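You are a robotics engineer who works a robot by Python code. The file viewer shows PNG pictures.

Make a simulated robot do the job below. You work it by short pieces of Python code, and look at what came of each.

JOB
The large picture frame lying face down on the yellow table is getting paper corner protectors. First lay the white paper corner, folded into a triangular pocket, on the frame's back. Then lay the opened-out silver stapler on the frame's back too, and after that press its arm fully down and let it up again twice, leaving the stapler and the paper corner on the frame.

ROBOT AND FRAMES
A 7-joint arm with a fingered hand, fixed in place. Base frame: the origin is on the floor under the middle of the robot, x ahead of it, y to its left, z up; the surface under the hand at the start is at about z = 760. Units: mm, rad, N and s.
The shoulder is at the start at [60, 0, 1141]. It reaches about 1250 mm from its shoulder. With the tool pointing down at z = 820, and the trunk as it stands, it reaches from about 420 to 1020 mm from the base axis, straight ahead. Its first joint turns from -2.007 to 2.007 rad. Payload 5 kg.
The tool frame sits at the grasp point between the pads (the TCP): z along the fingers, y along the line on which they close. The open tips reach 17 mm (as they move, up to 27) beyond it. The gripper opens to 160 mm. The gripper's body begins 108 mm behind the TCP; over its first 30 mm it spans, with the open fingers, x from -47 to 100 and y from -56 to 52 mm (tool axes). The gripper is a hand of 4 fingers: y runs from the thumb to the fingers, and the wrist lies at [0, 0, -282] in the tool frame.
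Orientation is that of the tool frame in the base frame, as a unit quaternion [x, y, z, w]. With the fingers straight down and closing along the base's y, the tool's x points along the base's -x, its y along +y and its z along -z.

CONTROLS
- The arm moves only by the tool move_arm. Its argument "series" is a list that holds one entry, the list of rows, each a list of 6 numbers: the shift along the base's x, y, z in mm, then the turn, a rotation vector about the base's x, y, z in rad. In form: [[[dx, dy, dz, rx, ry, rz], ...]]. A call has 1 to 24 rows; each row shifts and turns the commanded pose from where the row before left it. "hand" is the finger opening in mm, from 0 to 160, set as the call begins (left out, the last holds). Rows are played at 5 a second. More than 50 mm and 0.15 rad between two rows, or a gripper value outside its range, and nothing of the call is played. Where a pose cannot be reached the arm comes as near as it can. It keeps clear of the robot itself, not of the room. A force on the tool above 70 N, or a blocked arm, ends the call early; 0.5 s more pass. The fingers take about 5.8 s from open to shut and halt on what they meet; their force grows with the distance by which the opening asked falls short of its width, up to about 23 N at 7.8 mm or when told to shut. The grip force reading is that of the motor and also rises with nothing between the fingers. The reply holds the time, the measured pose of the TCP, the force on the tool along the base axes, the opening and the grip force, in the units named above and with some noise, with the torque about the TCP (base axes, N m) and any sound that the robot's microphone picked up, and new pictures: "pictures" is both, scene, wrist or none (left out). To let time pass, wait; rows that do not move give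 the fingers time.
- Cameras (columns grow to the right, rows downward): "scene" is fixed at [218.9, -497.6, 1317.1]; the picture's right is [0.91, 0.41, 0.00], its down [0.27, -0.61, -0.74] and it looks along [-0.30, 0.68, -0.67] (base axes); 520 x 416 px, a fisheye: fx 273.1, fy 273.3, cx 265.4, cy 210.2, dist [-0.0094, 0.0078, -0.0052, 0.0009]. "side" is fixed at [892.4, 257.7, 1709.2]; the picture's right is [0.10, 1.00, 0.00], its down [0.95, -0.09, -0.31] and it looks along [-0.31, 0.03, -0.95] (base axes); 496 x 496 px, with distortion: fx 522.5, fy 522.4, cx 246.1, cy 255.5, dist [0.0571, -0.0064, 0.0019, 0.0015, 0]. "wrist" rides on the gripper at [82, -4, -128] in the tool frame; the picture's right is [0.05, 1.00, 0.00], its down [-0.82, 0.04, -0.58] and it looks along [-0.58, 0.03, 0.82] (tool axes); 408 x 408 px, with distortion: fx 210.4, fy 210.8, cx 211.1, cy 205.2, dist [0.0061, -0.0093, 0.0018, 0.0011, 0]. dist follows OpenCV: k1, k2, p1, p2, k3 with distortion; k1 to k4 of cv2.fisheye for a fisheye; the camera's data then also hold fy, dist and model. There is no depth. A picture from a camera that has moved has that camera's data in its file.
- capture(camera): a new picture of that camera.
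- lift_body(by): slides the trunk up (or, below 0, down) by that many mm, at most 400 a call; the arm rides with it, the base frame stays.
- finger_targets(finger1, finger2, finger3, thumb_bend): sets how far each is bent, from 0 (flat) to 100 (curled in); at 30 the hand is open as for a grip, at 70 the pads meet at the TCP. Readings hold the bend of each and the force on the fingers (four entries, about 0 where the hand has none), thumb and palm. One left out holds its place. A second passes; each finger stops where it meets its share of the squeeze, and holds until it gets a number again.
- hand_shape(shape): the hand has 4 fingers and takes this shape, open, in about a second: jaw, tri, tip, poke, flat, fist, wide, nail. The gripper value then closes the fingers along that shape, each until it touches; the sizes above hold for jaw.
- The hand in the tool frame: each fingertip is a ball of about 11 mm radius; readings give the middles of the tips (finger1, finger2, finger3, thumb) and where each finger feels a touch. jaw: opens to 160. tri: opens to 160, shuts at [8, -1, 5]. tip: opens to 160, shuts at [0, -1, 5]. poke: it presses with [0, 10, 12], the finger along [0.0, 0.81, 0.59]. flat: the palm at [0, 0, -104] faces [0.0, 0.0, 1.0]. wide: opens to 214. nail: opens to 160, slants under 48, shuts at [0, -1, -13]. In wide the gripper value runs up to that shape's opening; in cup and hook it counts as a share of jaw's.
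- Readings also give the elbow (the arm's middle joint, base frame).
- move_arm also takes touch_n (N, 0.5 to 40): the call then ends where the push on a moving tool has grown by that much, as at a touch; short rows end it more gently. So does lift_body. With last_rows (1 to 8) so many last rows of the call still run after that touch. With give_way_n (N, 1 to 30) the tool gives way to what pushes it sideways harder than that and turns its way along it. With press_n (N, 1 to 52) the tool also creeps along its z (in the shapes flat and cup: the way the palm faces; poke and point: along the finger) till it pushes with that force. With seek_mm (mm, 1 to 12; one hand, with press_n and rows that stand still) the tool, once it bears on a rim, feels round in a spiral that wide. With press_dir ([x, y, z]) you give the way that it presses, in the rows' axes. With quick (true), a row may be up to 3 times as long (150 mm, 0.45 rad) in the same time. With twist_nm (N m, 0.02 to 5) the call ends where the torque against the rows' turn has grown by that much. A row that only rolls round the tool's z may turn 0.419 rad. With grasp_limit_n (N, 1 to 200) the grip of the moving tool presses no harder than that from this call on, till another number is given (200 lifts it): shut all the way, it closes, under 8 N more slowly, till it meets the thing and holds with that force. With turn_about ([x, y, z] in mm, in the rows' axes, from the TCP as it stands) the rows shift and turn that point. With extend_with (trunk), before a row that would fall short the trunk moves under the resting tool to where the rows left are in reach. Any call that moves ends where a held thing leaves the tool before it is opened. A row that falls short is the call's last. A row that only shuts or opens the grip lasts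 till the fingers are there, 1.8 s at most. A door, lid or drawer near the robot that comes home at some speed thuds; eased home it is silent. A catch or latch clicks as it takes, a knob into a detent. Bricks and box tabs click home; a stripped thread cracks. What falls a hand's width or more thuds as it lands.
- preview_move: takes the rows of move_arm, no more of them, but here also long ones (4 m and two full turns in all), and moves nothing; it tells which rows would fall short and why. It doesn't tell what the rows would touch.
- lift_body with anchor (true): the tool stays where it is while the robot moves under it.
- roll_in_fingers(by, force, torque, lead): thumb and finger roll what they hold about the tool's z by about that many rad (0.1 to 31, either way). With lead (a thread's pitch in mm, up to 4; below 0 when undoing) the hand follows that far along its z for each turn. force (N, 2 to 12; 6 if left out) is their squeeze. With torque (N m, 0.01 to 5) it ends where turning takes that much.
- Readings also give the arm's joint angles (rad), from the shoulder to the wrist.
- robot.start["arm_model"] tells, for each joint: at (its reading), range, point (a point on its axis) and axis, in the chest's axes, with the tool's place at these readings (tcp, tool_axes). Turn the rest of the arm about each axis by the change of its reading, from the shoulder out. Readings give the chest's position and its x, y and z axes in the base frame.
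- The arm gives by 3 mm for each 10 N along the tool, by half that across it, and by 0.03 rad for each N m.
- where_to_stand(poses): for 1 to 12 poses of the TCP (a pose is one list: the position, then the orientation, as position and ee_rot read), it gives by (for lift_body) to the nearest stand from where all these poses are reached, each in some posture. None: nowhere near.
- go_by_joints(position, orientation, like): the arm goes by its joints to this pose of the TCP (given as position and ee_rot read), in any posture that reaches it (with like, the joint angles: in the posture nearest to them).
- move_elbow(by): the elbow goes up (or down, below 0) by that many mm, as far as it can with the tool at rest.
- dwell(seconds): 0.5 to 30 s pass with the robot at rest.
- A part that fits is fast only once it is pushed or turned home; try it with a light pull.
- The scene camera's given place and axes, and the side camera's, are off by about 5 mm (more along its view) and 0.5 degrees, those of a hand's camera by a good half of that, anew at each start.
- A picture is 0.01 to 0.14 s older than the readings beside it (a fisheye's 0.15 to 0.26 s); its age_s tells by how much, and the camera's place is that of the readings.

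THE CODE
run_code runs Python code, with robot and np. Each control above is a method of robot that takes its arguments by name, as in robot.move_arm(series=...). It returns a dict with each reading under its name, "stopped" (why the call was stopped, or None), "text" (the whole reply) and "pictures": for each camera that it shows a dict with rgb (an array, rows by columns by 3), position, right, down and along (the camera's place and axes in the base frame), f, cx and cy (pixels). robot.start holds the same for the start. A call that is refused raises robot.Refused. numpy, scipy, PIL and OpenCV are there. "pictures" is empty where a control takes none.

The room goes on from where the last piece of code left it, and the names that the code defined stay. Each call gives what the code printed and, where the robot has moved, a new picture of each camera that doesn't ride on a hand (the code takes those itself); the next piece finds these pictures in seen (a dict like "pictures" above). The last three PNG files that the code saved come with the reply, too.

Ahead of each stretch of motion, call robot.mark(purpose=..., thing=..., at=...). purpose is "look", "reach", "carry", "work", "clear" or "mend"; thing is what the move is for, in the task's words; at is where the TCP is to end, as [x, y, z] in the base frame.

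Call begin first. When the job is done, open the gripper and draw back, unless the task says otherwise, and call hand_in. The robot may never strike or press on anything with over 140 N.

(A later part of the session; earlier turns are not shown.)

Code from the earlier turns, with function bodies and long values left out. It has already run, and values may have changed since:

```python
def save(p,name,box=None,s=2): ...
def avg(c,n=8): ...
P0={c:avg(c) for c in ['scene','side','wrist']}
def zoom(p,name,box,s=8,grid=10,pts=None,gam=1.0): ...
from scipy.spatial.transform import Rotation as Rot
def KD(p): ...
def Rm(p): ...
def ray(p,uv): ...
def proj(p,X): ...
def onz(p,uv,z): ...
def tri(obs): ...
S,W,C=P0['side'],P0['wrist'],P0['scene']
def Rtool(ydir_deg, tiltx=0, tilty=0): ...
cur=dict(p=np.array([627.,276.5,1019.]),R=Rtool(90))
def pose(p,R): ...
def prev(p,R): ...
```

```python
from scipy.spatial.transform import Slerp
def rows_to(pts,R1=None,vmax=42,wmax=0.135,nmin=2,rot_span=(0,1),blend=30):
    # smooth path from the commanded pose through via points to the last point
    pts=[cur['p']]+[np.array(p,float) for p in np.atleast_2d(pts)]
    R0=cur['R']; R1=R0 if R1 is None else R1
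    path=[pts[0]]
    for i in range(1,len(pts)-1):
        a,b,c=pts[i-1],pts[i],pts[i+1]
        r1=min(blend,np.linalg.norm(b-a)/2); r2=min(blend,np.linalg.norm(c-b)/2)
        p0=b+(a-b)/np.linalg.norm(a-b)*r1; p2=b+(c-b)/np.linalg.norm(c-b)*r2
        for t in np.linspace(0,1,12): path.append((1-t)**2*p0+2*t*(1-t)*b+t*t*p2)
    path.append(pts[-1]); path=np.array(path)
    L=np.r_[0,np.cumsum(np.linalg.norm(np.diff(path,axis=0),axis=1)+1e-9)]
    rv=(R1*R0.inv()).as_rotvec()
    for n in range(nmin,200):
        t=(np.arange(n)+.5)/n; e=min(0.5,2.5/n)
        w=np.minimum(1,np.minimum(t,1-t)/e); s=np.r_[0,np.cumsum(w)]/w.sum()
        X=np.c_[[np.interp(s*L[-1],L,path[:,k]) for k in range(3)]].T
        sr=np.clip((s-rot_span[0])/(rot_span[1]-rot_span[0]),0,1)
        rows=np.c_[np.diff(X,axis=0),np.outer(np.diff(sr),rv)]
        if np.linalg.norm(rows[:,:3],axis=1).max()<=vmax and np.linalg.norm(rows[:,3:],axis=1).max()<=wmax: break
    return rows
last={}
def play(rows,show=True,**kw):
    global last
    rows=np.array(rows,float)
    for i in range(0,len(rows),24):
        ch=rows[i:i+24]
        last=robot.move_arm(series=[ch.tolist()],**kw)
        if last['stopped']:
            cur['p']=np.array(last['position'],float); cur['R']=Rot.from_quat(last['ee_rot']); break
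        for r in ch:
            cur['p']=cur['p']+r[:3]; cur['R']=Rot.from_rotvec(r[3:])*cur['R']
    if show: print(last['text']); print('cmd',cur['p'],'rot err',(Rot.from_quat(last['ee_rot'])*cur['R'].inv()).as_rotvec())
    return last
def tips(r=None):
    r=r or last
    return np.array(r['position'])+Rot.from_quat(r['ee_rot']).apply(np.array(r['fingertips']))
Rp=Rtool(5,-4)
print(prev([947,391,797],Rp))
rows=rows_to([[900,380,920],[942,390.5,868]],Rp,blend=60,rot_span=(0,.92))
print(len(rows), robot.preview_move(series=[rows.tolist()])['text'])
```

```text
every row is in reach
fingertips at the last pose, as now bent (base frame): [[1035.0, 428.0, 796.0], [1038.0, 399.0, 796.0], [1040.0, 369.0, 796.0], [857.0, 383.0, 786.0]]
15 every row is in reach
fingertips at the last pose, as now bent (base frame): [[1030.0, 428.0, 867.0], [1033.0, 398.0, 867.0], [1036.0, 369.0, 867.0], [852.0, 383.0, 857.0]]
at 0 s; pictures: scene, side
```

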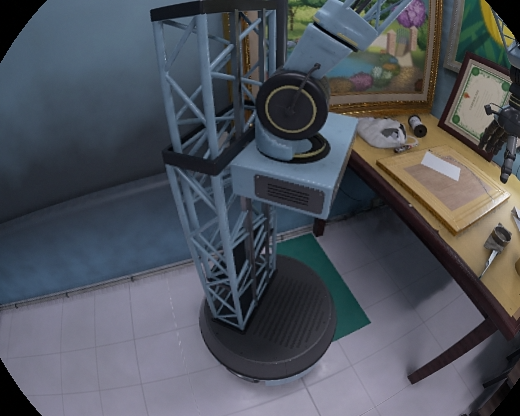

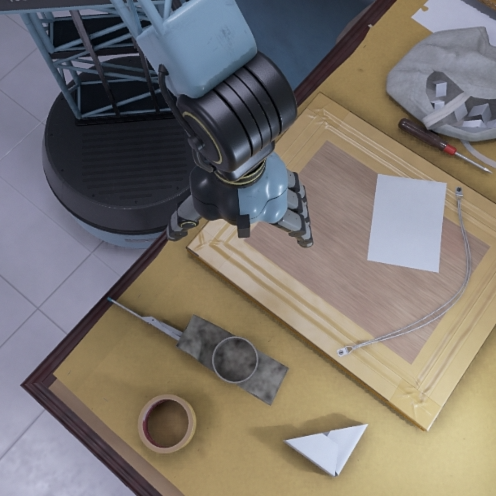

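```python
print('certificate foot',onz(C,(438,125),762),onz(C,(490,161),762),'table far corner',onz(W,(262,328),762))
robot.mark(purpose='reach',thing='white paper corner',at=[947,391,802])
r=play(rows,hand=100)
P1={c:avg(c,6) for c in ['side','wrist']}
zoom(P1['wrist'],'a.png',(0,0,408,408),2.7,grid=20,pts=proj(P1['wrist'],[[919,318,795],[906,457,795],[979,390,795],[919,387,791],[906,457,762],[979,393,762]]))
```

```text
certificate foot [ 640.989 1237.982  762.   ] [942.497 939.227 762.   ] table far corner [1368.042  506.388  762.   ]
time_s: 3.5
position: [944.9, 391.3, 866.0]
ee_rot: [0.674, 0.738, 0.024, 0.024]
contact_force: [-0.4, -1.4, 0.5]
wrist_torque: [0.01, 0.03, -0.02]
gripper_width: 99.7
grasp_force: 0.1
shape: jaw
bend: [45.0, 45.0, 45.0, 45.0]
finger forces: [0.0, 0.1, 0.0, 0.1, 0.0, 0.1]
fingertips: [[29.9, 60.4, 5.8], [-0.5, 59.7, 5.3], [-30.3, 59.6, 5.8], [0.1, -63.5, 4.2]]
joint angles: [-0.431, 1.307, -0.03, 0.536, 0.002, 1.236, 0.335]
elbow: [505.2, 208.1, 1230.1]
joints allow a turn about the tool's z of: [2.793, -3.491]
trunk travel left (down, up): [-496.0, 494.0]
chest position: [0.9, 0.7, 1141.1]
chest axes: [[1.0, 0.0001, -0.0001], [-0.0001, 1.0, -0.0002], [0.0001, 0.0002, 1.0]]
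cmd [942.  390.5 868. ] rot err [-0.003  0.002  0.003]
at 4 s; pictures: scene, side, a.png
```

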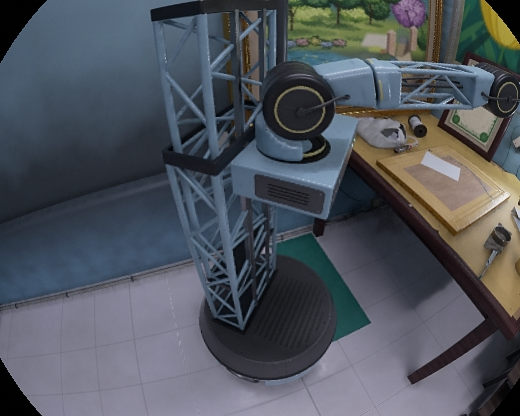

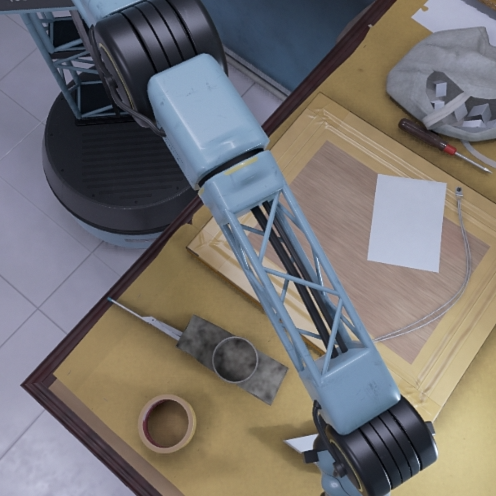

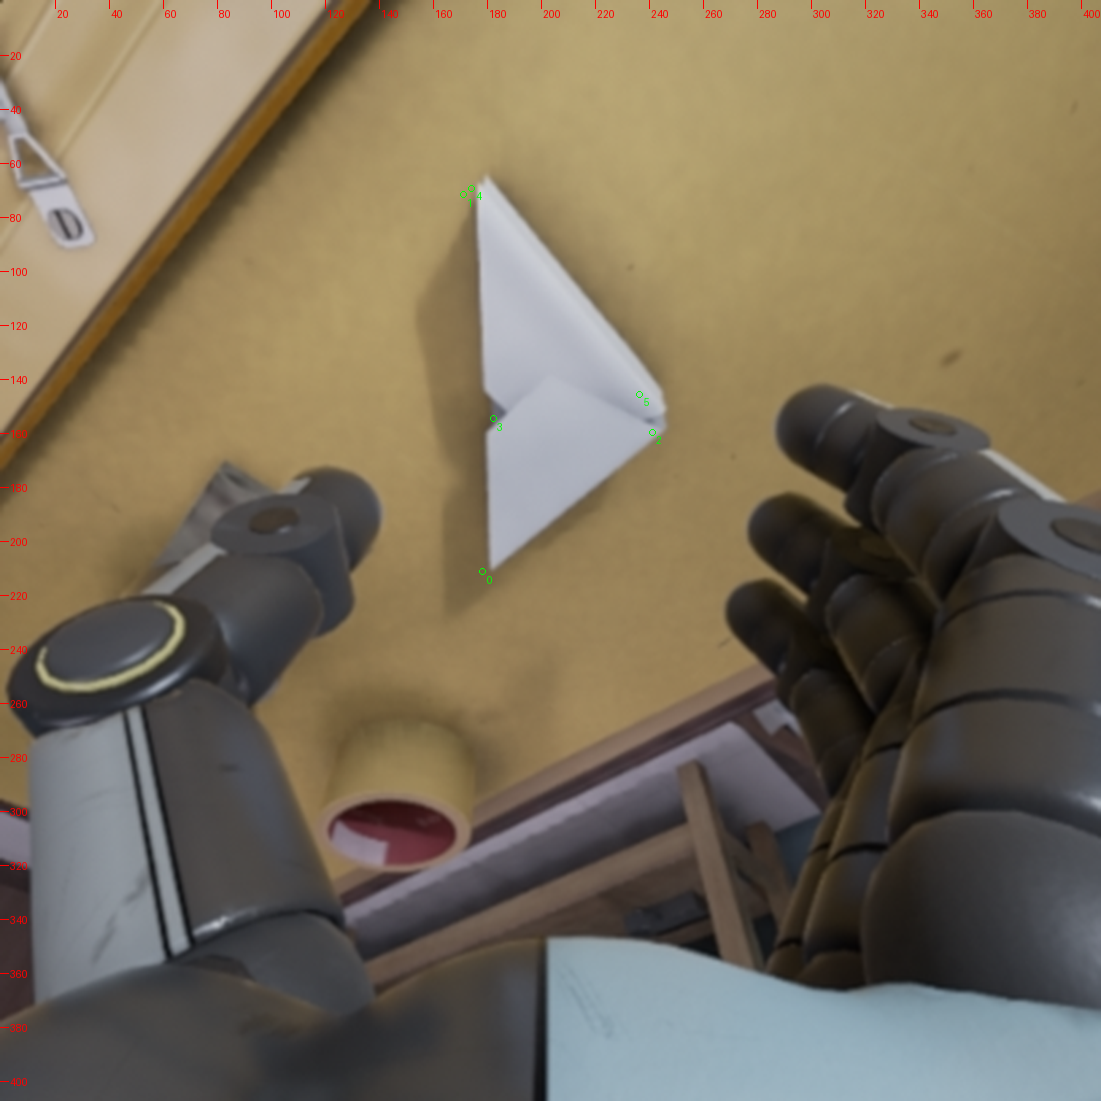

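```python
W1=P1['wrist']
rr=robot.capture(camera='wrist'); print(rr['text'])
print(W1['position'],W1['right'],W1['along'])
T=tips(r)
def ballpts(p,c,rad=11,n=16):
    d=c-p['position']; d/=np.linalg.norm(d); e1=np.cross(d,[0.3,0.5,1]); e1/=np.linalg.norm(e1); e2=np.cross(d,e1)
    return np.array([c+rad*(np.cos(t)*e1+np.sin(t)*e2) for t in np.linspace(0,2*np.pi,n,endpoint=False)])
zoom(W1,'a.png',(90,130,340,260),4.5,pts=np.vstack([proj(W1,ballpts(W1,t,n=10)) for t in T]))
zoom(W1,'b.png',(160,55,260,220),7)
```

```text
taken
[922.6 470.7 994.6] [0.988 0.141 0.068] [ 0.137 -0.57  -0.81 ]
at 4 s; pictures: a.png, b.png
```

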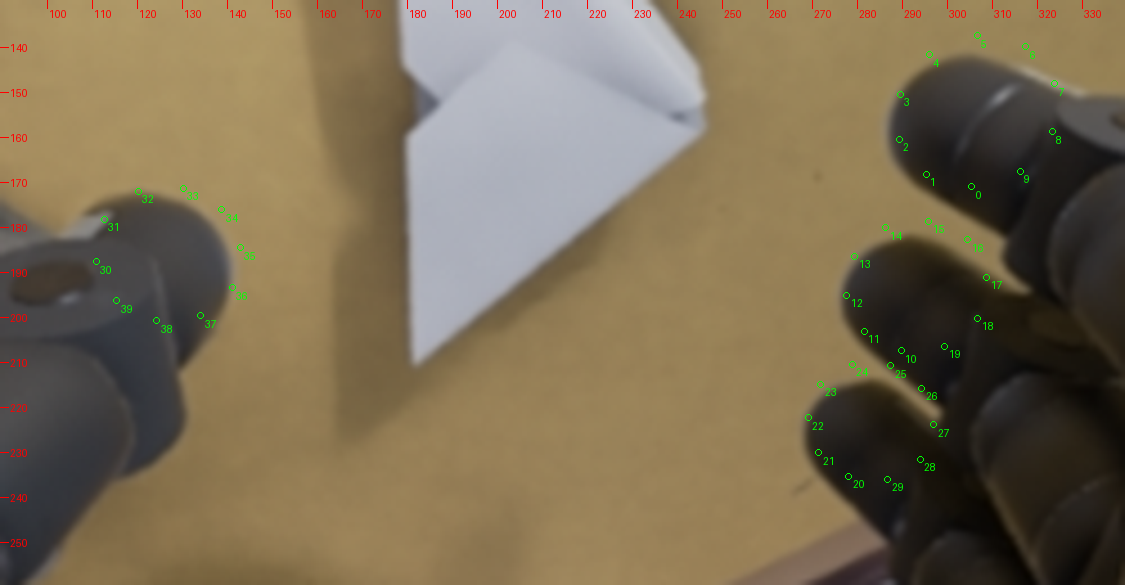

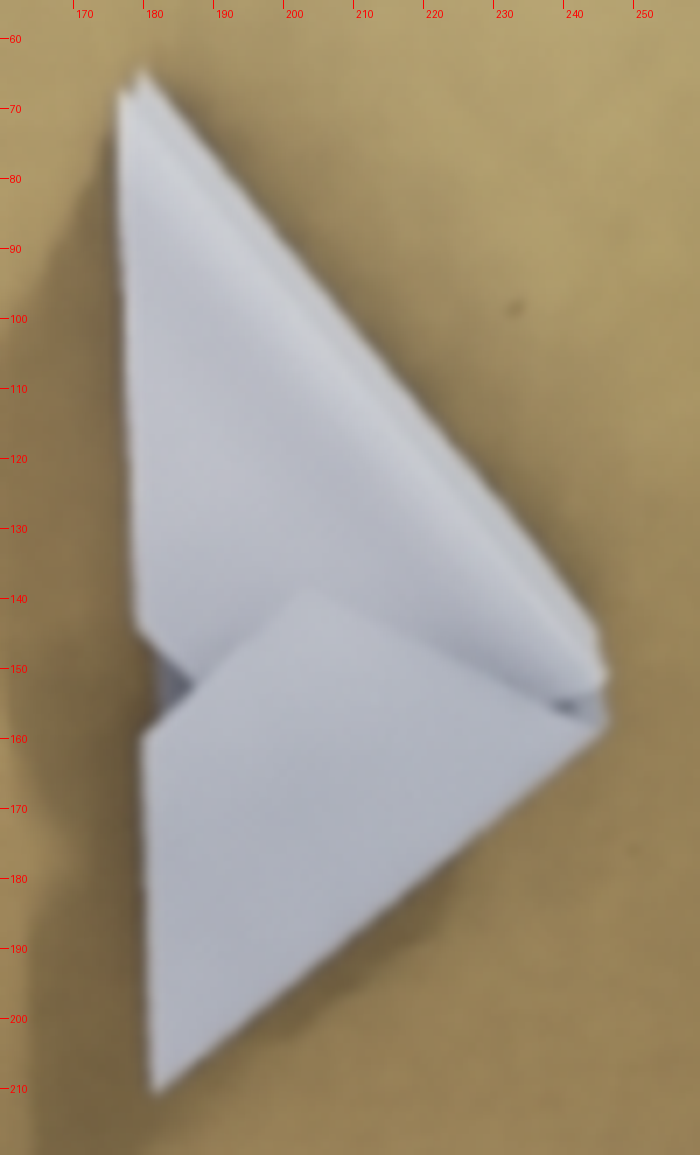

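```python
from scipy.optimize import least_squares
VIEW={'S':(S,'side'),'W':(W,'wrist'),'C':(C,'scene'),'W1':(W1,'wrist')}
OBS={
'pL':{'S':(284.5,440.2),'W':(222,249.7),'W1':(181.2,211.3)},
'pR':{'S':(367.8,423.3),'W':(280.5,247.5),'W1':(176.5,66.5),'C':(514.5,206)},
'apexL':{'S':(334,475.7),'W':(248,267),'W1':(246,159)},
'apexR':{'S':(338,474.7),'W':(252.5,265.5),'W1':(246.5,151)},
'notch':{'S':(326.7,435.6),'W':(250,249),'W1':(187.7,152.5)},
'nL':{'S':(321.7,432.5),'W':(248,247.3),'W1':(179.7,159.7)},
'nR':{'S':(330,430),'W':(254,246),'W1':(179,144.3)},
'botR':{'W':(277.5,238),'W1':(179.7,63.7),'C':(510.3,211.5)},
'spot':{'S':(357.7,459.6),'W1':(233.2,98.4)},
'screw':{'S':(340.3,352),'W':(282.5,205.3),'W1':(23.7,82.3)},
'plC':{'S':(288.3,367.8),'W':(237,202.3),'W1':(82.7,170),'C':(499,222)},
'plA':{'S':(193,313.7),'W':(158.5,150),'C':(483,245.5)},
'plB':{'S':(175.5,345.5),'W':(142,181.5),'C':(499.5,253.5)},
'plD':{'S':(270,405.3),'W':(217,222.5),'C':(511.5,233)},
'fc1':{'S':(186,246.5),'W':(145,74),'C':(456,231.5)},
'fi1':{'S':(243.3,240),'W':(219.3,74),'C':(451.3,210.7)},
'fc2':{'S':(319.5,91.5),'C':(375.7,159.7)},
'fi2':{'S':(326,139.5),'C':(402.5,168)},
'fc3':{'S':(426.5,430),'C':(510.5,194.3)},
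'sh1':{'S':(366.7,259.6),'W':(352,126),'C':(457.7,180.7)},
'sh2':{'S':(377,173),'C':(420,163)},
'sh3':{'S':(446,182.5),'C':(426.7,150.7)},
'sh4':{'S':(438,272),'C':(460,167.7)},
'tip':{'S':(107.3,297.7),'W':(63.5,124)},
'pin':{'S':(152.4,319.5),'W':(117,153.9)},
'ring':{'S':(234.6,359.2),'W':(193.7,197.7)},
}
KNOWN=[('W1',T[i],proj(W1,T[i])[0]+np.array([-1.7,2.3])) for i in range(4)]
CAL={'side':np.zeros(6),'wrist':np.zeros(6),'scene':np.zeros(6)}
def fix(p,cam,cal=None):
    c=(cal or CAL)[cam]; R=Rm(p); q=dict(p)
    q['position']=np.array(p['position'])+R.T@c[:3]
    R2=Rot.from_rotvec(c[3:]).as_matrix()@R; q['right'],q['down'],q['along']=R2
    return q
def bundle(show=True):
    names=list(OBS); X0=[tri([(VIEW[v][0],uv) for v,uv in OBS[n].items()])[0] for n in names]
    wv=[v for v in VIEW if VIEW[v][1]=='wrist']
    def un(x): return {c:x[6*i:6*i+6] for i,c in enumerate(['side','wrist','scene'])},x[18:18+6*len(wv)].reshape(-1,6),x[18+6*len(wv):].reshape(-1,3)
    def views(cal,e):
        V={v:fix(p,c,cal) for v,(p,c) in VIEW.items()}
        for v,ee in zip(wv,e): V[v]=fix(V[v],'e',{'e':ee})
        return V
    def f(x):
        cal,e,X=un(x); V=views(cal,e); res=[]
        for n,Xi in zip(names,X):
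            for v,uv in OBS[n].items(): res+=list((proj(V[v],Xi)[0]-uv)/0.6)
        for v,Xk,uv in KNOWN: res+=list((proj(V[v],Xk)[0]-uv)/2)
        for c,k in (('side',1),('scene',1),('wrist',.55)): res+=list(cal[c]/(k*np.array([3.5,3.5,6,.006,.006,.006])))
        res+=list((e/np.array([.7,.7,.7,.002,.002,.002])).ravel())
        return np.array(res)
    s=least_squares(f,np.r_[np.zeros(18+6*len(wv)),np.ravel(X0)],loss='soft_l1',x_scale='jac')
    cal,e,X=un(s.x); CAL.update(cal); V=views(cal,e)
    if show:
        print(cal)
        for n,Xi in zip(names,X): print(n,Xi.round(1),{v:(proj(V[v],Xi)[0]-uv).round(1).tolist() for v,uv in OBS[n].items()})
    return dict(zip(names,X)),V
PT,V=bundle()
```

```text
{'side': array([-0.084,  1.062, -3.214,  0.003, -0.003,  0.001]), 'wrist': array([ 0.955, -1.848, -0.012,  0.006, -0.001, -0.001]), 'scene': array([ 0.438,  1.244, -0.444,  0.004,  0.004, -0.004])}
pL [923.8 320.1 795.8] {'S': [-0.1, -0.3], 'W': [0.1, 0.0], 'W1': [0.2, 0.0]}
pR [911.3 461.5 792.5] {'S': [0.2, -0.0], 'W': [0.6, -0.3], 'W1': [0.1, 0.3], 'C': [-0.9, -0.4]}
apexL [984.5 392.5 795.7] {'S': [0.1, 0.2], 'W': [0.1, -0.1], 'W1': [-0.1, 0.1]}
apexR [983.8 399.9 792.5] {'S': [0.2, 0.1], 'W': [-1.7, 0.3], 'W1': [-0.2, -0.1]}
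notch [925.2 390.2 789.1] {'S': [-0.4, 0.8], 'W': [0.5, 0.1], 'W1': [-0.3, -0.1]}
nL [918.1 382.7 791.3] {'S': [-0.3, -0.2], 'W': [0.0, 0.3], 'W1': [0.1, -0.2]}
nR [916.2 397.4 788.1] {'S': [-0.3, 0.2], 'W': [-0.0, 0.3], 'W1': [-0.2, -0.2]}
botR [912.1 462.4 760. ] {'W': [0.4, -0.2], 'W1': [0.1, 0.1], 'C': [-0.2, -0.1]}
spot [966.7 440.8 761.6] {'S': [-0.1, -0.1], 'W1': [0.1, -0.0]}
screw [790.9 435.  790.2] {'S': [-0.1, -0.3], 'W': [-0.1, 0.2], 'W1': [0.1, -0.1]}
plC [807.2 344.7 762.8] {'S': [0.4, 0.1], 'W': [-0.2, 0.2], 'W1': [-0.1, 0.1], 'C': [-0.7, 0.7]}
plA [693.8 182.5 764.8] {'S': [0.2, 0.1], 'W': [-0.3, -0.0], 'C': [-0.1, -0.1]}
plB [751.3 149.1 783.1] {'S': [0.0, 0.2], 'W': [-0.0, -0.5], 'C': [0.5, -0.2]}
plD [866.7 304.7 763.8] {'S': [0.1, -0.2], 'W': [-0.0, 0.2], 'C': [0.2, 0.6]}
fc1 [570.7 179.5 788.1] {'S': [0.0, 0.2], 'W': [0.0, -0.2], 'C': [0.3, -0.0]}
fi1 [566.  287.2 783.3] {'S': [-0.1, -0.2], 'W': [0.1, 0.1], 'C': [0.1, 0.2]}
fc2 [260.  474.9 786.3] {'S': [0.0, -0.1], 'C': [0.1, 0.1]}
fi2 [371.8 472.3 785.9] {'S': [-0.1, 0.2], 'C': [-0.2, -0.3]}
fc3 [930.1 556.4 788.8] {'S': [0.0, -0.0], 'C': [0.1, 0.1]}
sh1 [627.6 511.5 785.5] {'S': [0.3, -0.2], 'W': [-0.3, -0.0], 'C': [0.1, -0.2]}
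sh2 [453.8 561.2 783.8] {'S': [-0.0, 0.0], 'C': [-0.0, -0.0]}
sh3 [492.  684.6 793.7] {'S': [-0.0, 0.1], 'C': [-0.1, -0.2]}
sh4 [663.7 635.9 785.4] {'S': [0.1, -0.1], 'C': [0.3, 0.3]}
tip [650.9  29.8 777.2] {'S': [-0.0, -0.0], 'W': [0.0, 0.0]}
pin [699.6 109.8 778.3] {'S': [-0.0, -0.0], 'W': [0.0, 0.0]}
ring [785.1 250.6 783.7] {'S': [-0.0, 0.0], 'W': [0.0, 0.0]}
at 4 s; pictures: none, as the robot has not moved
```

```python
def sync():
    cur['p']=np.array(last['position'],float)
sync()
rows=rows_to([[951,393.3,835],[952,393.5,794.5]],vmax=20)
print(robot.preview_move(series=[rows.tolist()])['text'])
robot.mark(purpose='reach',thing='white paper corner',at=[952,393.5,794.5])
r=play(rows)
print(tips())
W2=avg('wrist',5)
zoom(W2,'a.png',(0,0,408,408),2.7,grid=20,pts=proj(fix(W2,'wrist'),[PT[k] for k in ['pL','pR','apexL','apexR','notch','nL','nR','spot']]))
```

```text
every row is in reach
fingertips at the last pose, as now bent (base frame): [[1008.0, 428.0, 795.0], [1010.0, 398.0, 795.0], [1013.0, 368.0, 795.0], [888.0, 387.0, 788.0]]
time_s: 5.5
position: [951.0, 391.9, 797.2]
ee_rot: [0.674, 0.738, 0.024, 0.026]
contact_force: [0.2, 0.6, -0.3]
wrist_torque: [-0.01, -0.02, 0.01]
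gripper_width: 99.7
grasp_force: 0.0
shape: jaw
bend: [45.0, 45.0, 45.0, 45.0]
finger forces: [0.0, 0.0, 0.1, 0.0, 0.1, 0.1]
fingertips: [[29.9, 60.4, 5.8], [-0.5, 59.7, 5.3], [-30.3, 59.6, 5.8], [0.1, -63.5, 4.2]]
joint angles: [-0.428, 1.443, -0.03, 0.407, 0.002, 1.229, 0.335]
elbow: [516.4, 207.5, 1161.6]
joints allow a turn about the tool's z of: [2.793, -3.491]
trunk travel left (down, up): [-496.0, 494.0]
chest position: [0.9, 0.7, 1141.1]
chest axes: [[1.0, 0.0, -0.0001], [0.0, 1.0, -0.0002], [0.0001, 0.0002, 1.0]]
cmd [952.  393.5 794.5] rot err [-0.006 -0.001  0.003]
[[1008.713  427.143  795.49 ]
 [1010.726  396.804  796.123]
 [1013.352  367.117  795.796]
 [ 888.207  386.257  788.536]]
at 6 s; pictures: scene, side, a.png
```

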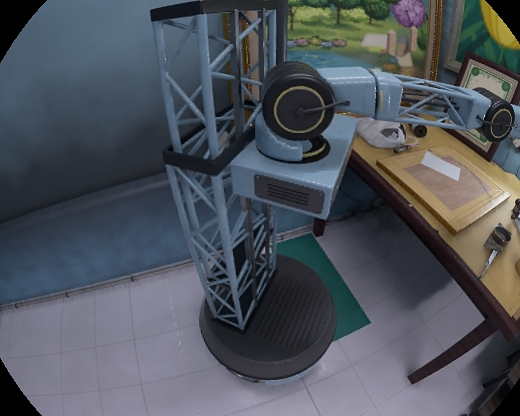

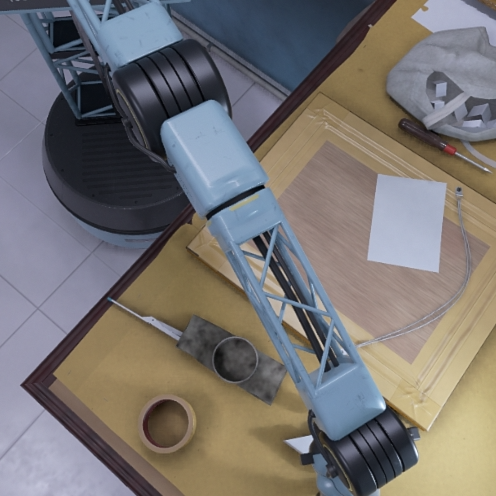

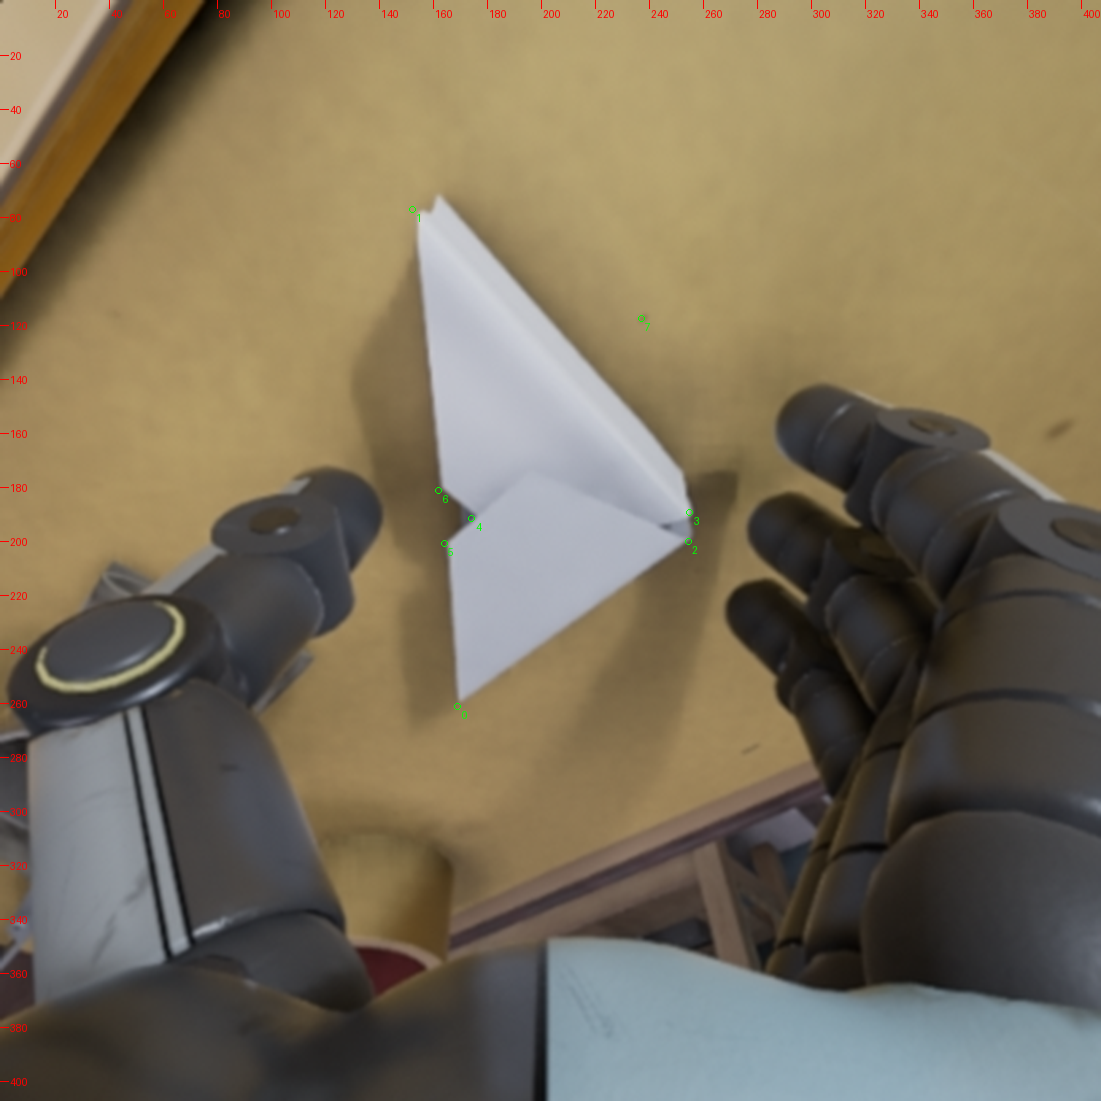

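```python
rows=[[0.5,0.7,-2.5,0,0,0],[0.5,0.7,-2.5,0,0,0]]+[[0]*6]*10
r=play(rows,hand=10,grasp_limit_n=3)
print(tips())
W3=avg('wrist',4)
zoom(W3,'a.png',(0,0,408,408),2.7,grid=20)
```

```text
time_s: 8.0
position: [951.8, 394.7, 791.1]
ee_rot: [0.674, 0.738, 0.024, 0.026]
contact_force: [0.5, -0.3, 0.1]
mean force: [0.03, 0.12, -0.06]
wrist_torque: [0.02, 0.03, 0.03]
gripper_width: 15.3
grasp_force: 2.7
shape: jaw
bend: [69.0, 69.0, 69.0, 65.0]
finger forces: [0.0, 0.1, 0.0, 0.0, 0.0, 0.0]
fingertips: [[30.4, 13.3, 5.5], [-0.7, 13.0, 5.9], [-29.8, 12.3, 5.6], [0.5, -21.8, 3.5]]
joint angles: [-0.429, 1.463, -0.03, 0.375, 0.002, 1.239, 0.337]
elbow: [514.5, 206.1, 1153.0]
joints allow a turn about the tool's z of: [2.793, -3.316]
trunk travel left (down, up): [-496.0, 494.0]
chest position: [1.0, 0.8, 1141.1]
chest axes: [[1.0, 0.0, -0.0001], [0.0, 1.0, -0.0002], [0.0001, 0.0002, 1.0]]
cmd [953.  394.9 789.5] rot err [-0.006 -0.001  0.003]
[[962.658 426.18  786.368]
 [965.195 395.181 786.135]
 [967.104 366.137 786.56 ]
 [930.346 393.227 786.07 ]]
at 8 s; pictures: scene, side, a.png
```

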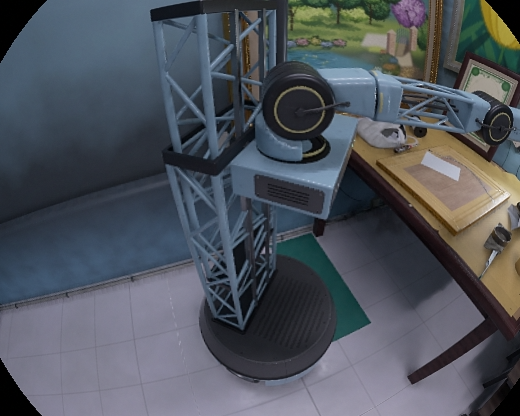

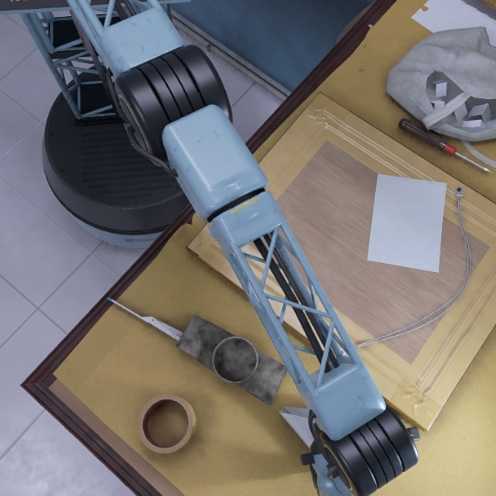

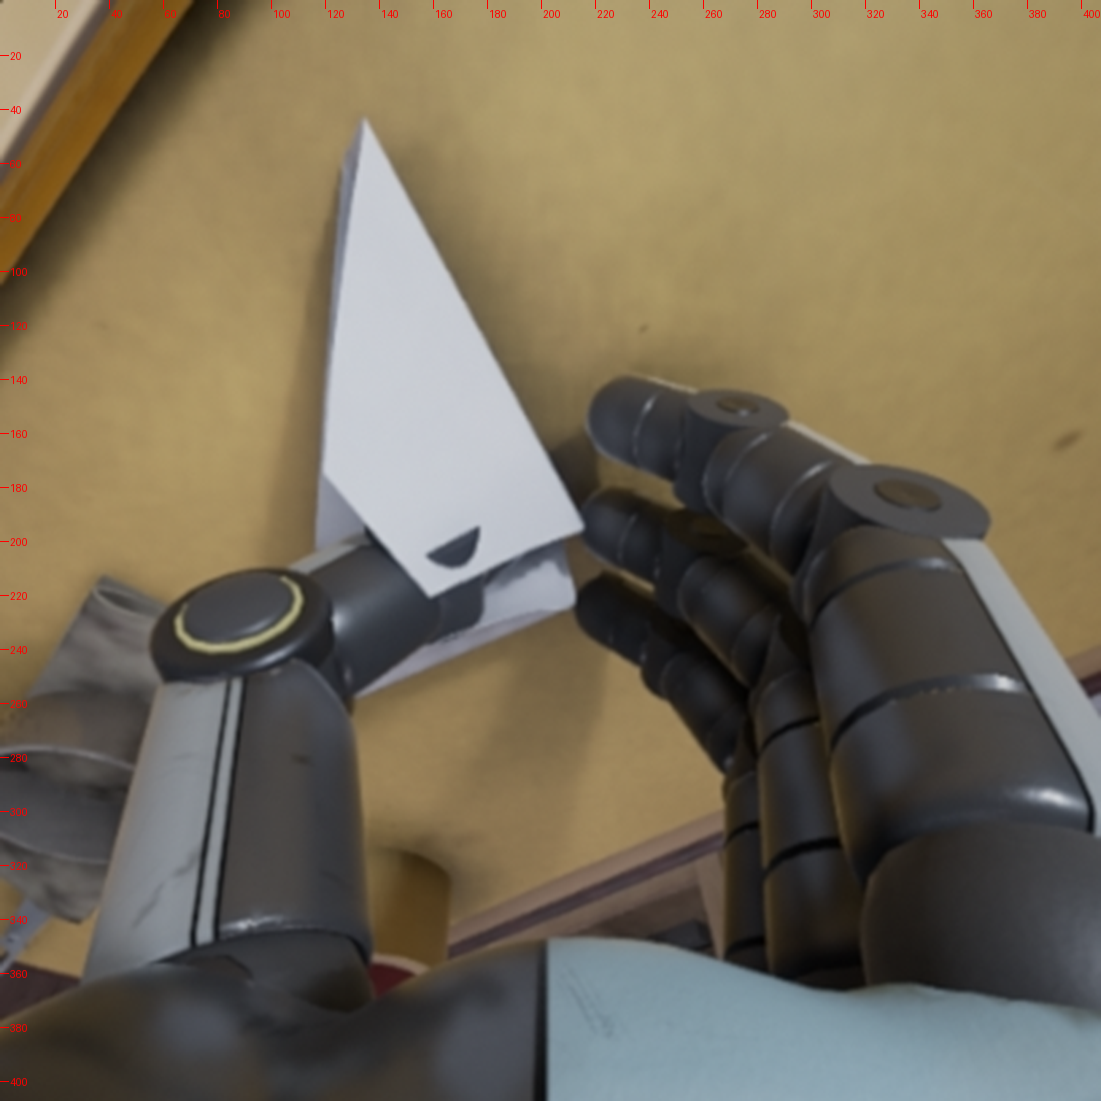

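```python
r=play([[0]*6]*5,hand=0,grasp_limit_n=5)
print(tips())
W3=avg('wrist',4)
zoom(W3,'a.png',(60,20,320,280),4,grid=20)
```

```text
time_s: 9.5
position: [951.8, 394.7, 791.1]
ee_rot: [0.674, 0.738, 0.024, 0.026]
contact_force: [0.1, 0.2, -0.2]
mean force: [-0.04, 0.14, -0.28]
wrist_torque: [-0.01, -0.01, -0.03]
gripper_width: 8.9
grasp_force: 4.8
shape: jaw
bend: [71.0, 70.0, 71.0, 66.0]
finger forces: [0.0, 0.0, 0.0, 0.0, 0.0, 0.0]
fingertips: [[30.1, 9.8, 5.6], [-0.1, 10.0, 6.1], [-29.8, 9.9, 5.6], [0.5, -19.2, 2.8]]
joint angles: [-0.429, 1.463, -0.03, 0.375, 0.002, 1.239, 0.337]
elbow: [514.5, 206.1, 1153.0]
joints allow a turn about the tool's z of: [2.793, -3.316]
trunk travel left (down, up): [-496.0, 494.0]
chest position: [1.0, 0.8, 1141.1]
chest axes: [[1.0, 0.0, -0.0001], [0.0, 1.0, -0.0002], [0.0001, 0.0002, 1.0]]
cmd [953.  394.9 789.5] rot err [-0.006 -0.001  0.003]
[[959.215 425.565 786.023]
 [962.174 395.507 785.72 ]
 [964.72  365.92  786.391]
 [932.879 393.462 786.951]]
at 10 s; pictures: scene, side, a.png
```

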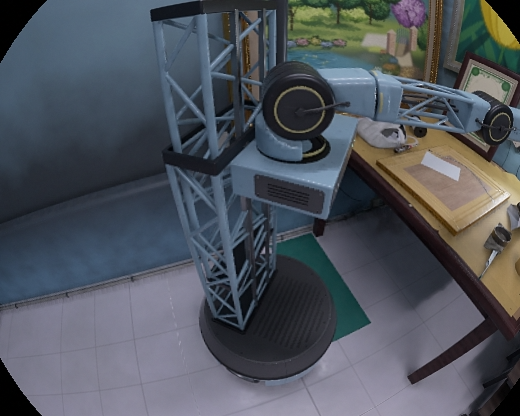

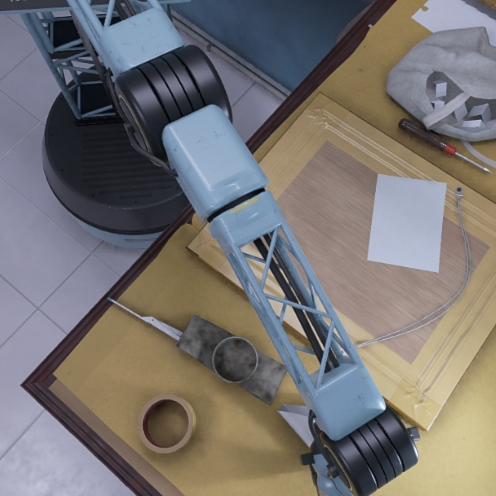

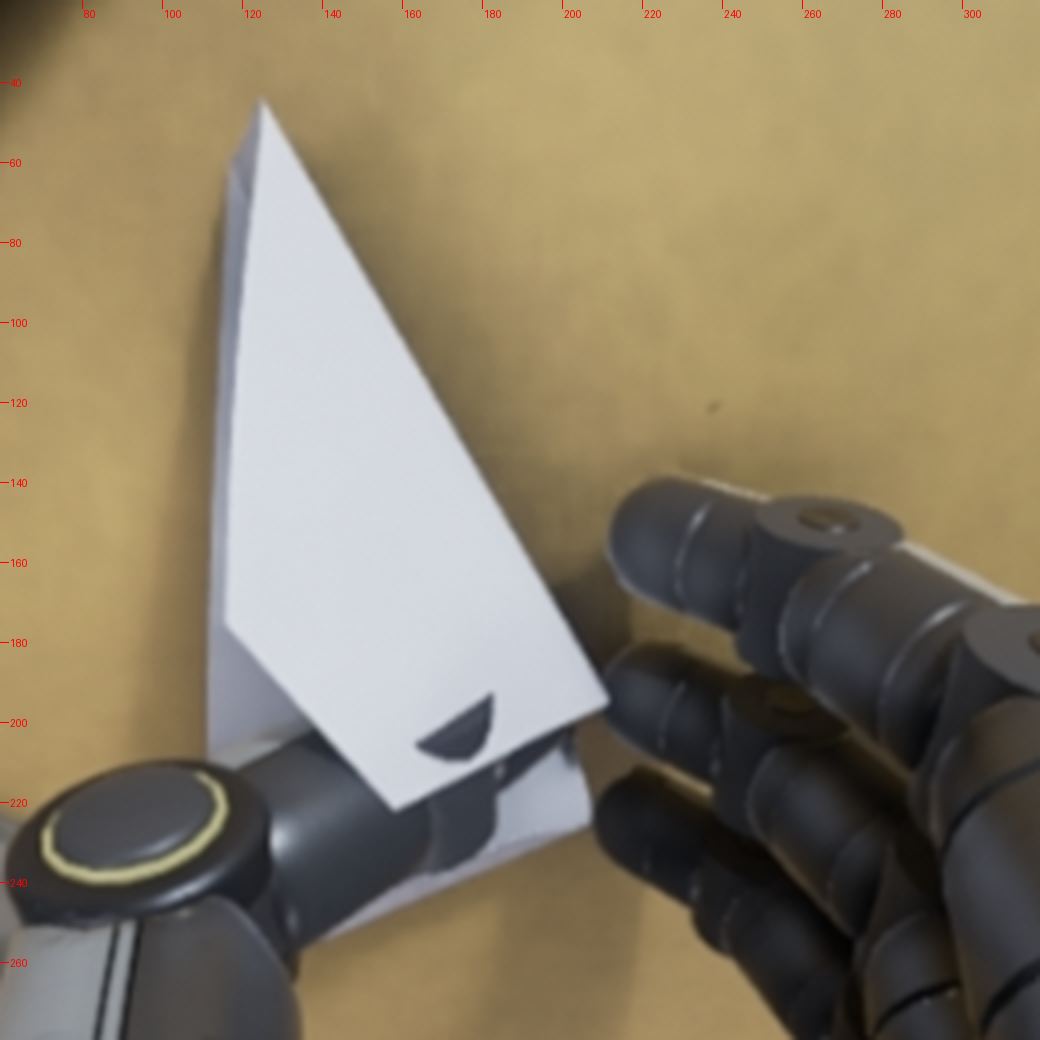

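```python
r=play([[0]*6]*5,hand=0,grasp_limit_n=8)
print(tips())
W3=avg('wrist',4)
zoom(W3,'a.png',(60,20,320,280),4,grid=20)
```

```text
time_s: 11.0
position: [951.8, 394.7, 791.1]
ee_rot: [0.674, 0.738, 0.024, 0.026]
contact_force: [-0.3, 0.6, 0.0]
mean force: [0.16, 0.09, -0.15]
wrist_torque: [0.01, -0.03, -0.03]
gripper_width: 0.3
grasp_force: 7.7
shape: jaw
bend: [72.0, 71.0, 72.0, 68.0]
finger forces: [0.0, 0.0, 0.1, 0.0, 0.1, 0.0]
fingertips: [[30.6, 3.6, 5.3], [-0.4, 7.5, 5.9], [-30.3, 4.0, 4.9], [0.2, -15.0, 2.6]]
joint angles: [-0.429, 1.463, -0.03, 0.375, 0.002, 1.239, 0.337]
elbow: [514.5, 206.1, 1153.0]
joints allow a turn about the tool's z of: [2.793, -3.316]
trunk travel left (down, up): [-496.0, 494.0]
chest position: [0.9, 0.8, 1141.1]
chest axes: [[1.0, 0.0, -0.0001], [0.0, 1.0, -0.0002], [0.0001, 0.0002, 1.0]]
cmd [953.  394.9 789.5] rot err [-0.006 -0.001  0.003]
[[952.989 425.502 785.883]
 [959.704 394.982 785.746]
 [958.855 364.888 786.677]
 [937.065 393.543 787.448]]
at 11 s; pictures: scene, side, a.png
```

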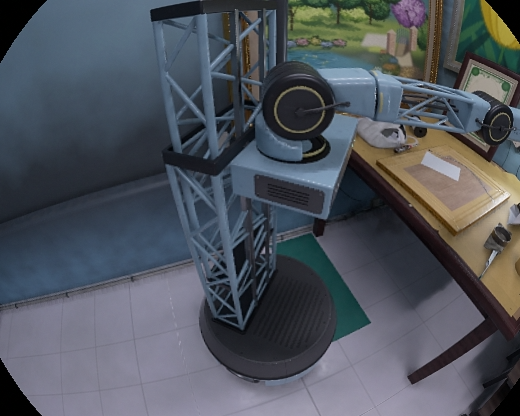

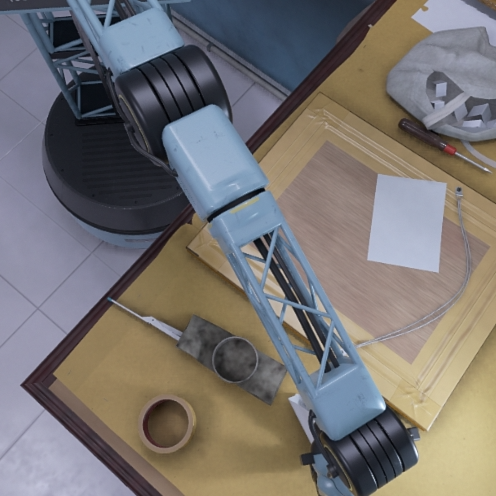

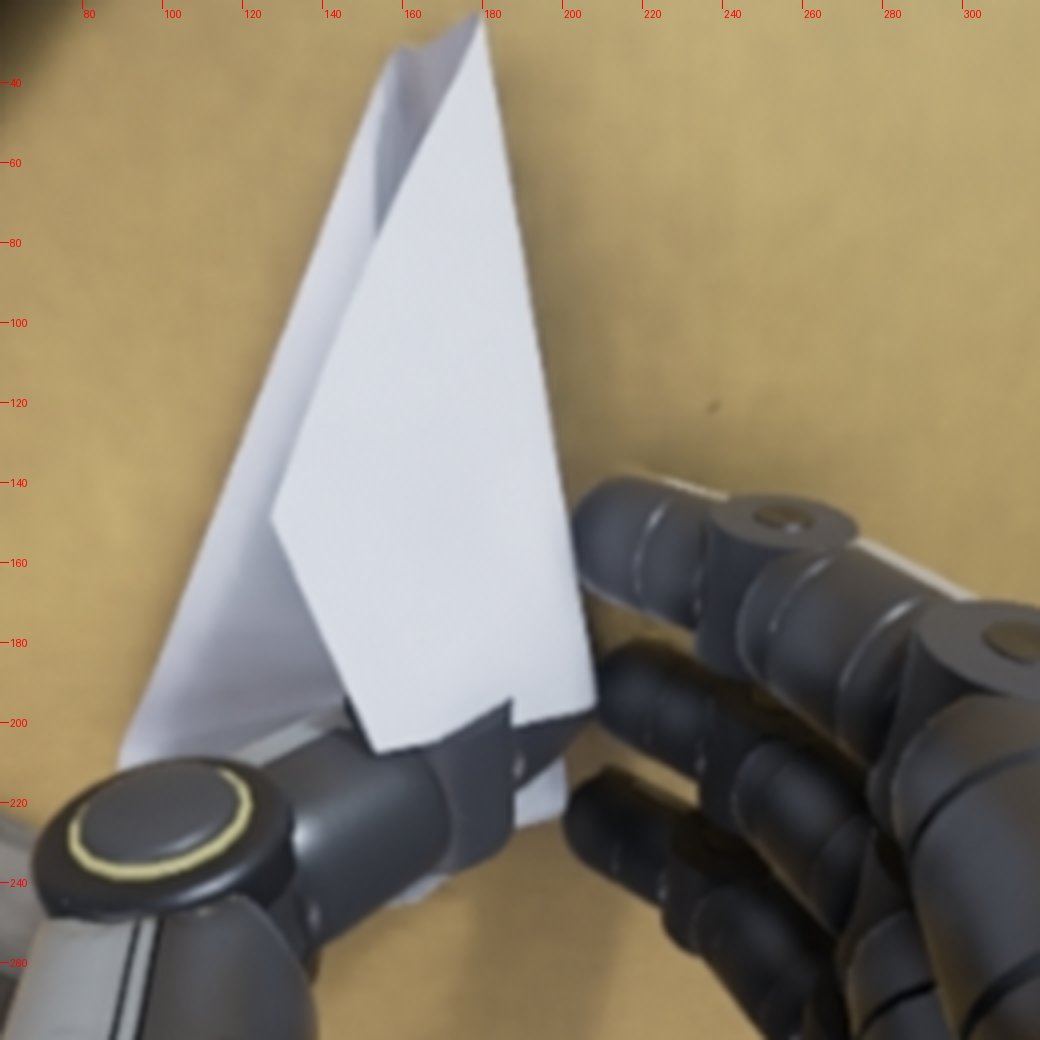

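```python
S3=avg('side',6);C3=avg('scene',6)
zoom(S3,'a.png',(250,365,350,465),9)
zoom(W3,'b.png',(130,140,260,260),8)
zoom(C3,'c.png',(475,185,520,250),14)
```

```text
at 11 s; pictures: a.png, b.png, c.png
```

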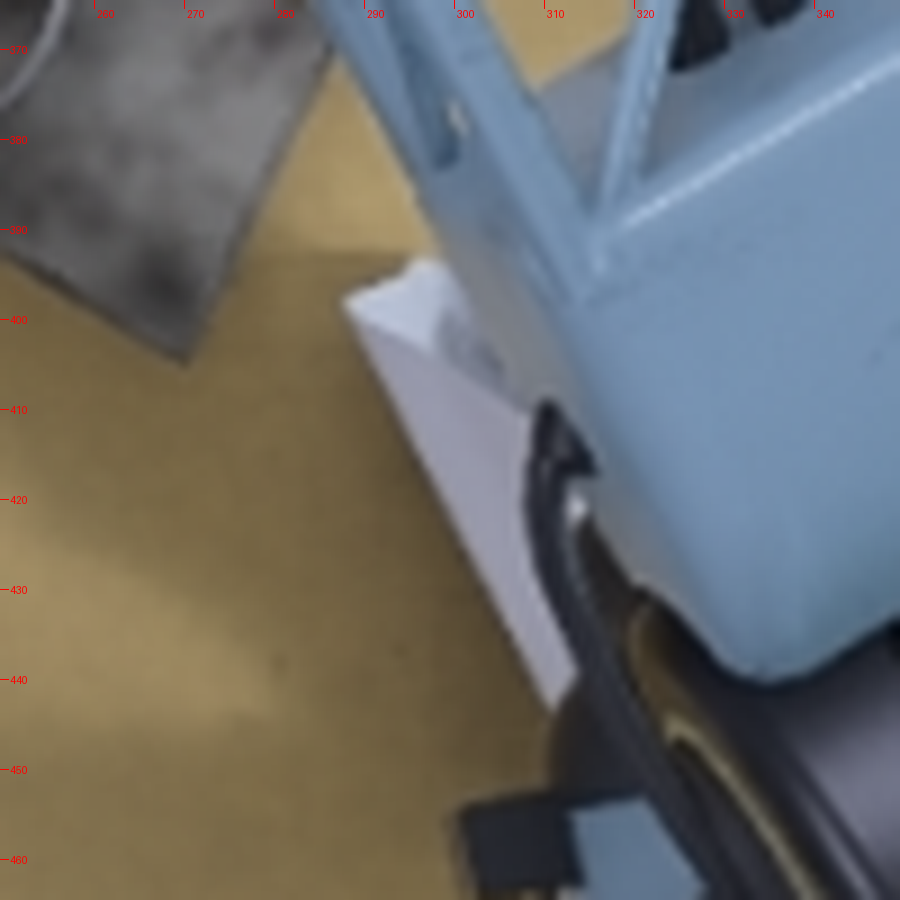

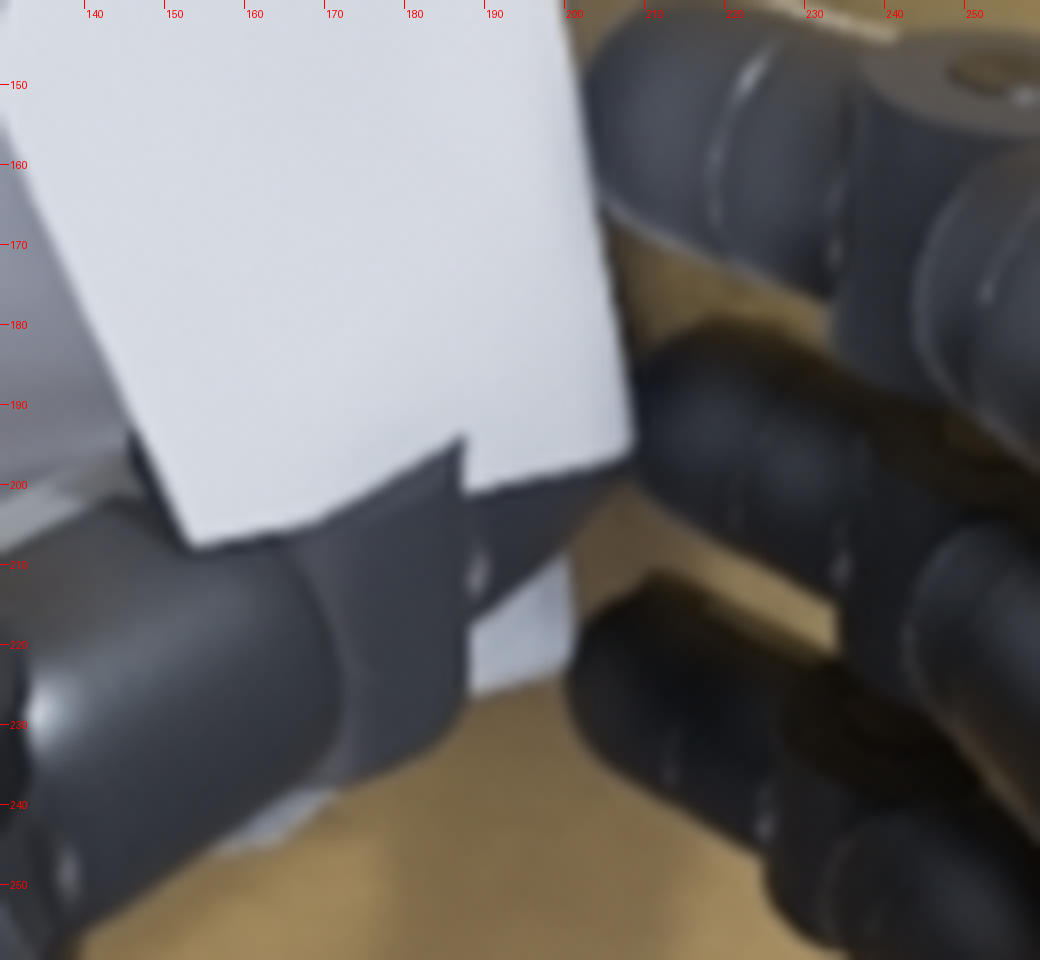

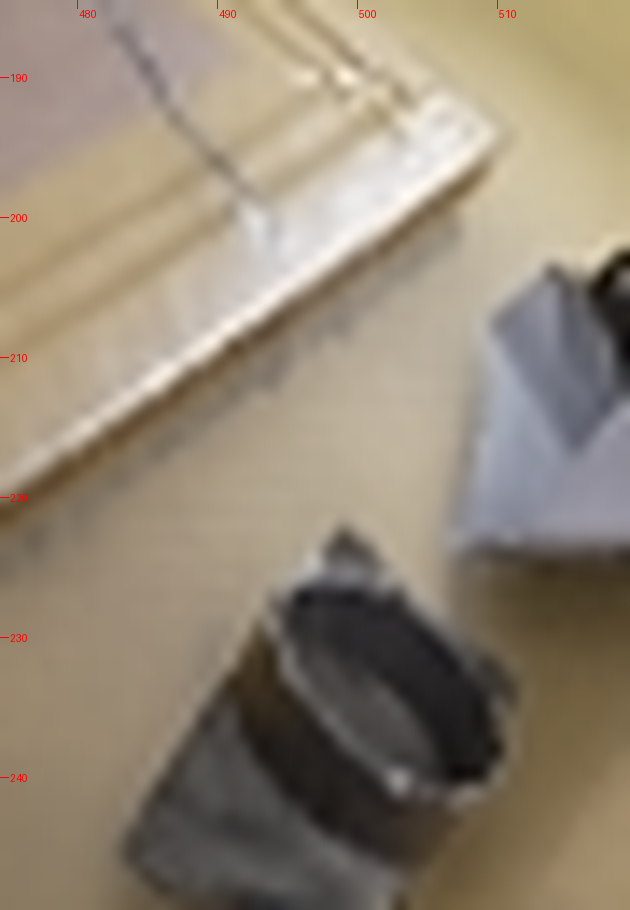

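```python
sync()
robot.mark(purpose='carry',thing='white paper corner',at=[720,490,818])
r=play(rows_to([[949,395,835]],vmax=12))
W4=avg('wrist',4);S4=avg('side',4);C4=avg('scene',4)
zoom(W4,'a.png',(40,0,320,280),4,grid=20)
zoom(S4,'b.png',(250,365,350,475),8)
zoom(C4,'c.png',(475,175,520,250),12)
```

```text
time_s: 13.2
position: [949.3, 393.8, 835.2]
ee_rot: [0.674, 0.738, 0.024, 0.026]
contact_force: [0.4, -0.6, 0.4]
wrist_torque: [0.01, 0.04, 0.01]
gripper_width: 0.3
grasp_force: 7.2
shape: jaw
bend: [73.0, 71.0, 73.0, 68.0]
finger forces: [0.0, 0.1, 0.1, 0.0, 0.1, 0.1]
fingertips: [[29.7, 2.3, 4.8], [0.1, 7.4, 7.7], [-29.2, 2.0, 4.5], [0.7, -14.2, 2.9]]
joint angles: [-0.431, 1.375, -0.03, 0.463, 0.002, 1.239, 0.337]
elbow: [513.4, 205.9, 1195.2]
joints allow a turn about the tool's z of: [2.793, -3.491]
trunk travel left (down, up): [-496.0, 494.0]
chest position: [0.9, 0.8, 1141.1]
chest axes: [[1.0, 0.0, -0.0001], [0.0, 1.0, -0.0003], [0.0001, 0.0003, 1.0]]
cmd [949. 395. 835.] rot err [-0.006 -0.001  0.003]
at 13 s; pictures: scene, side, a.png, b.png, c.png
```

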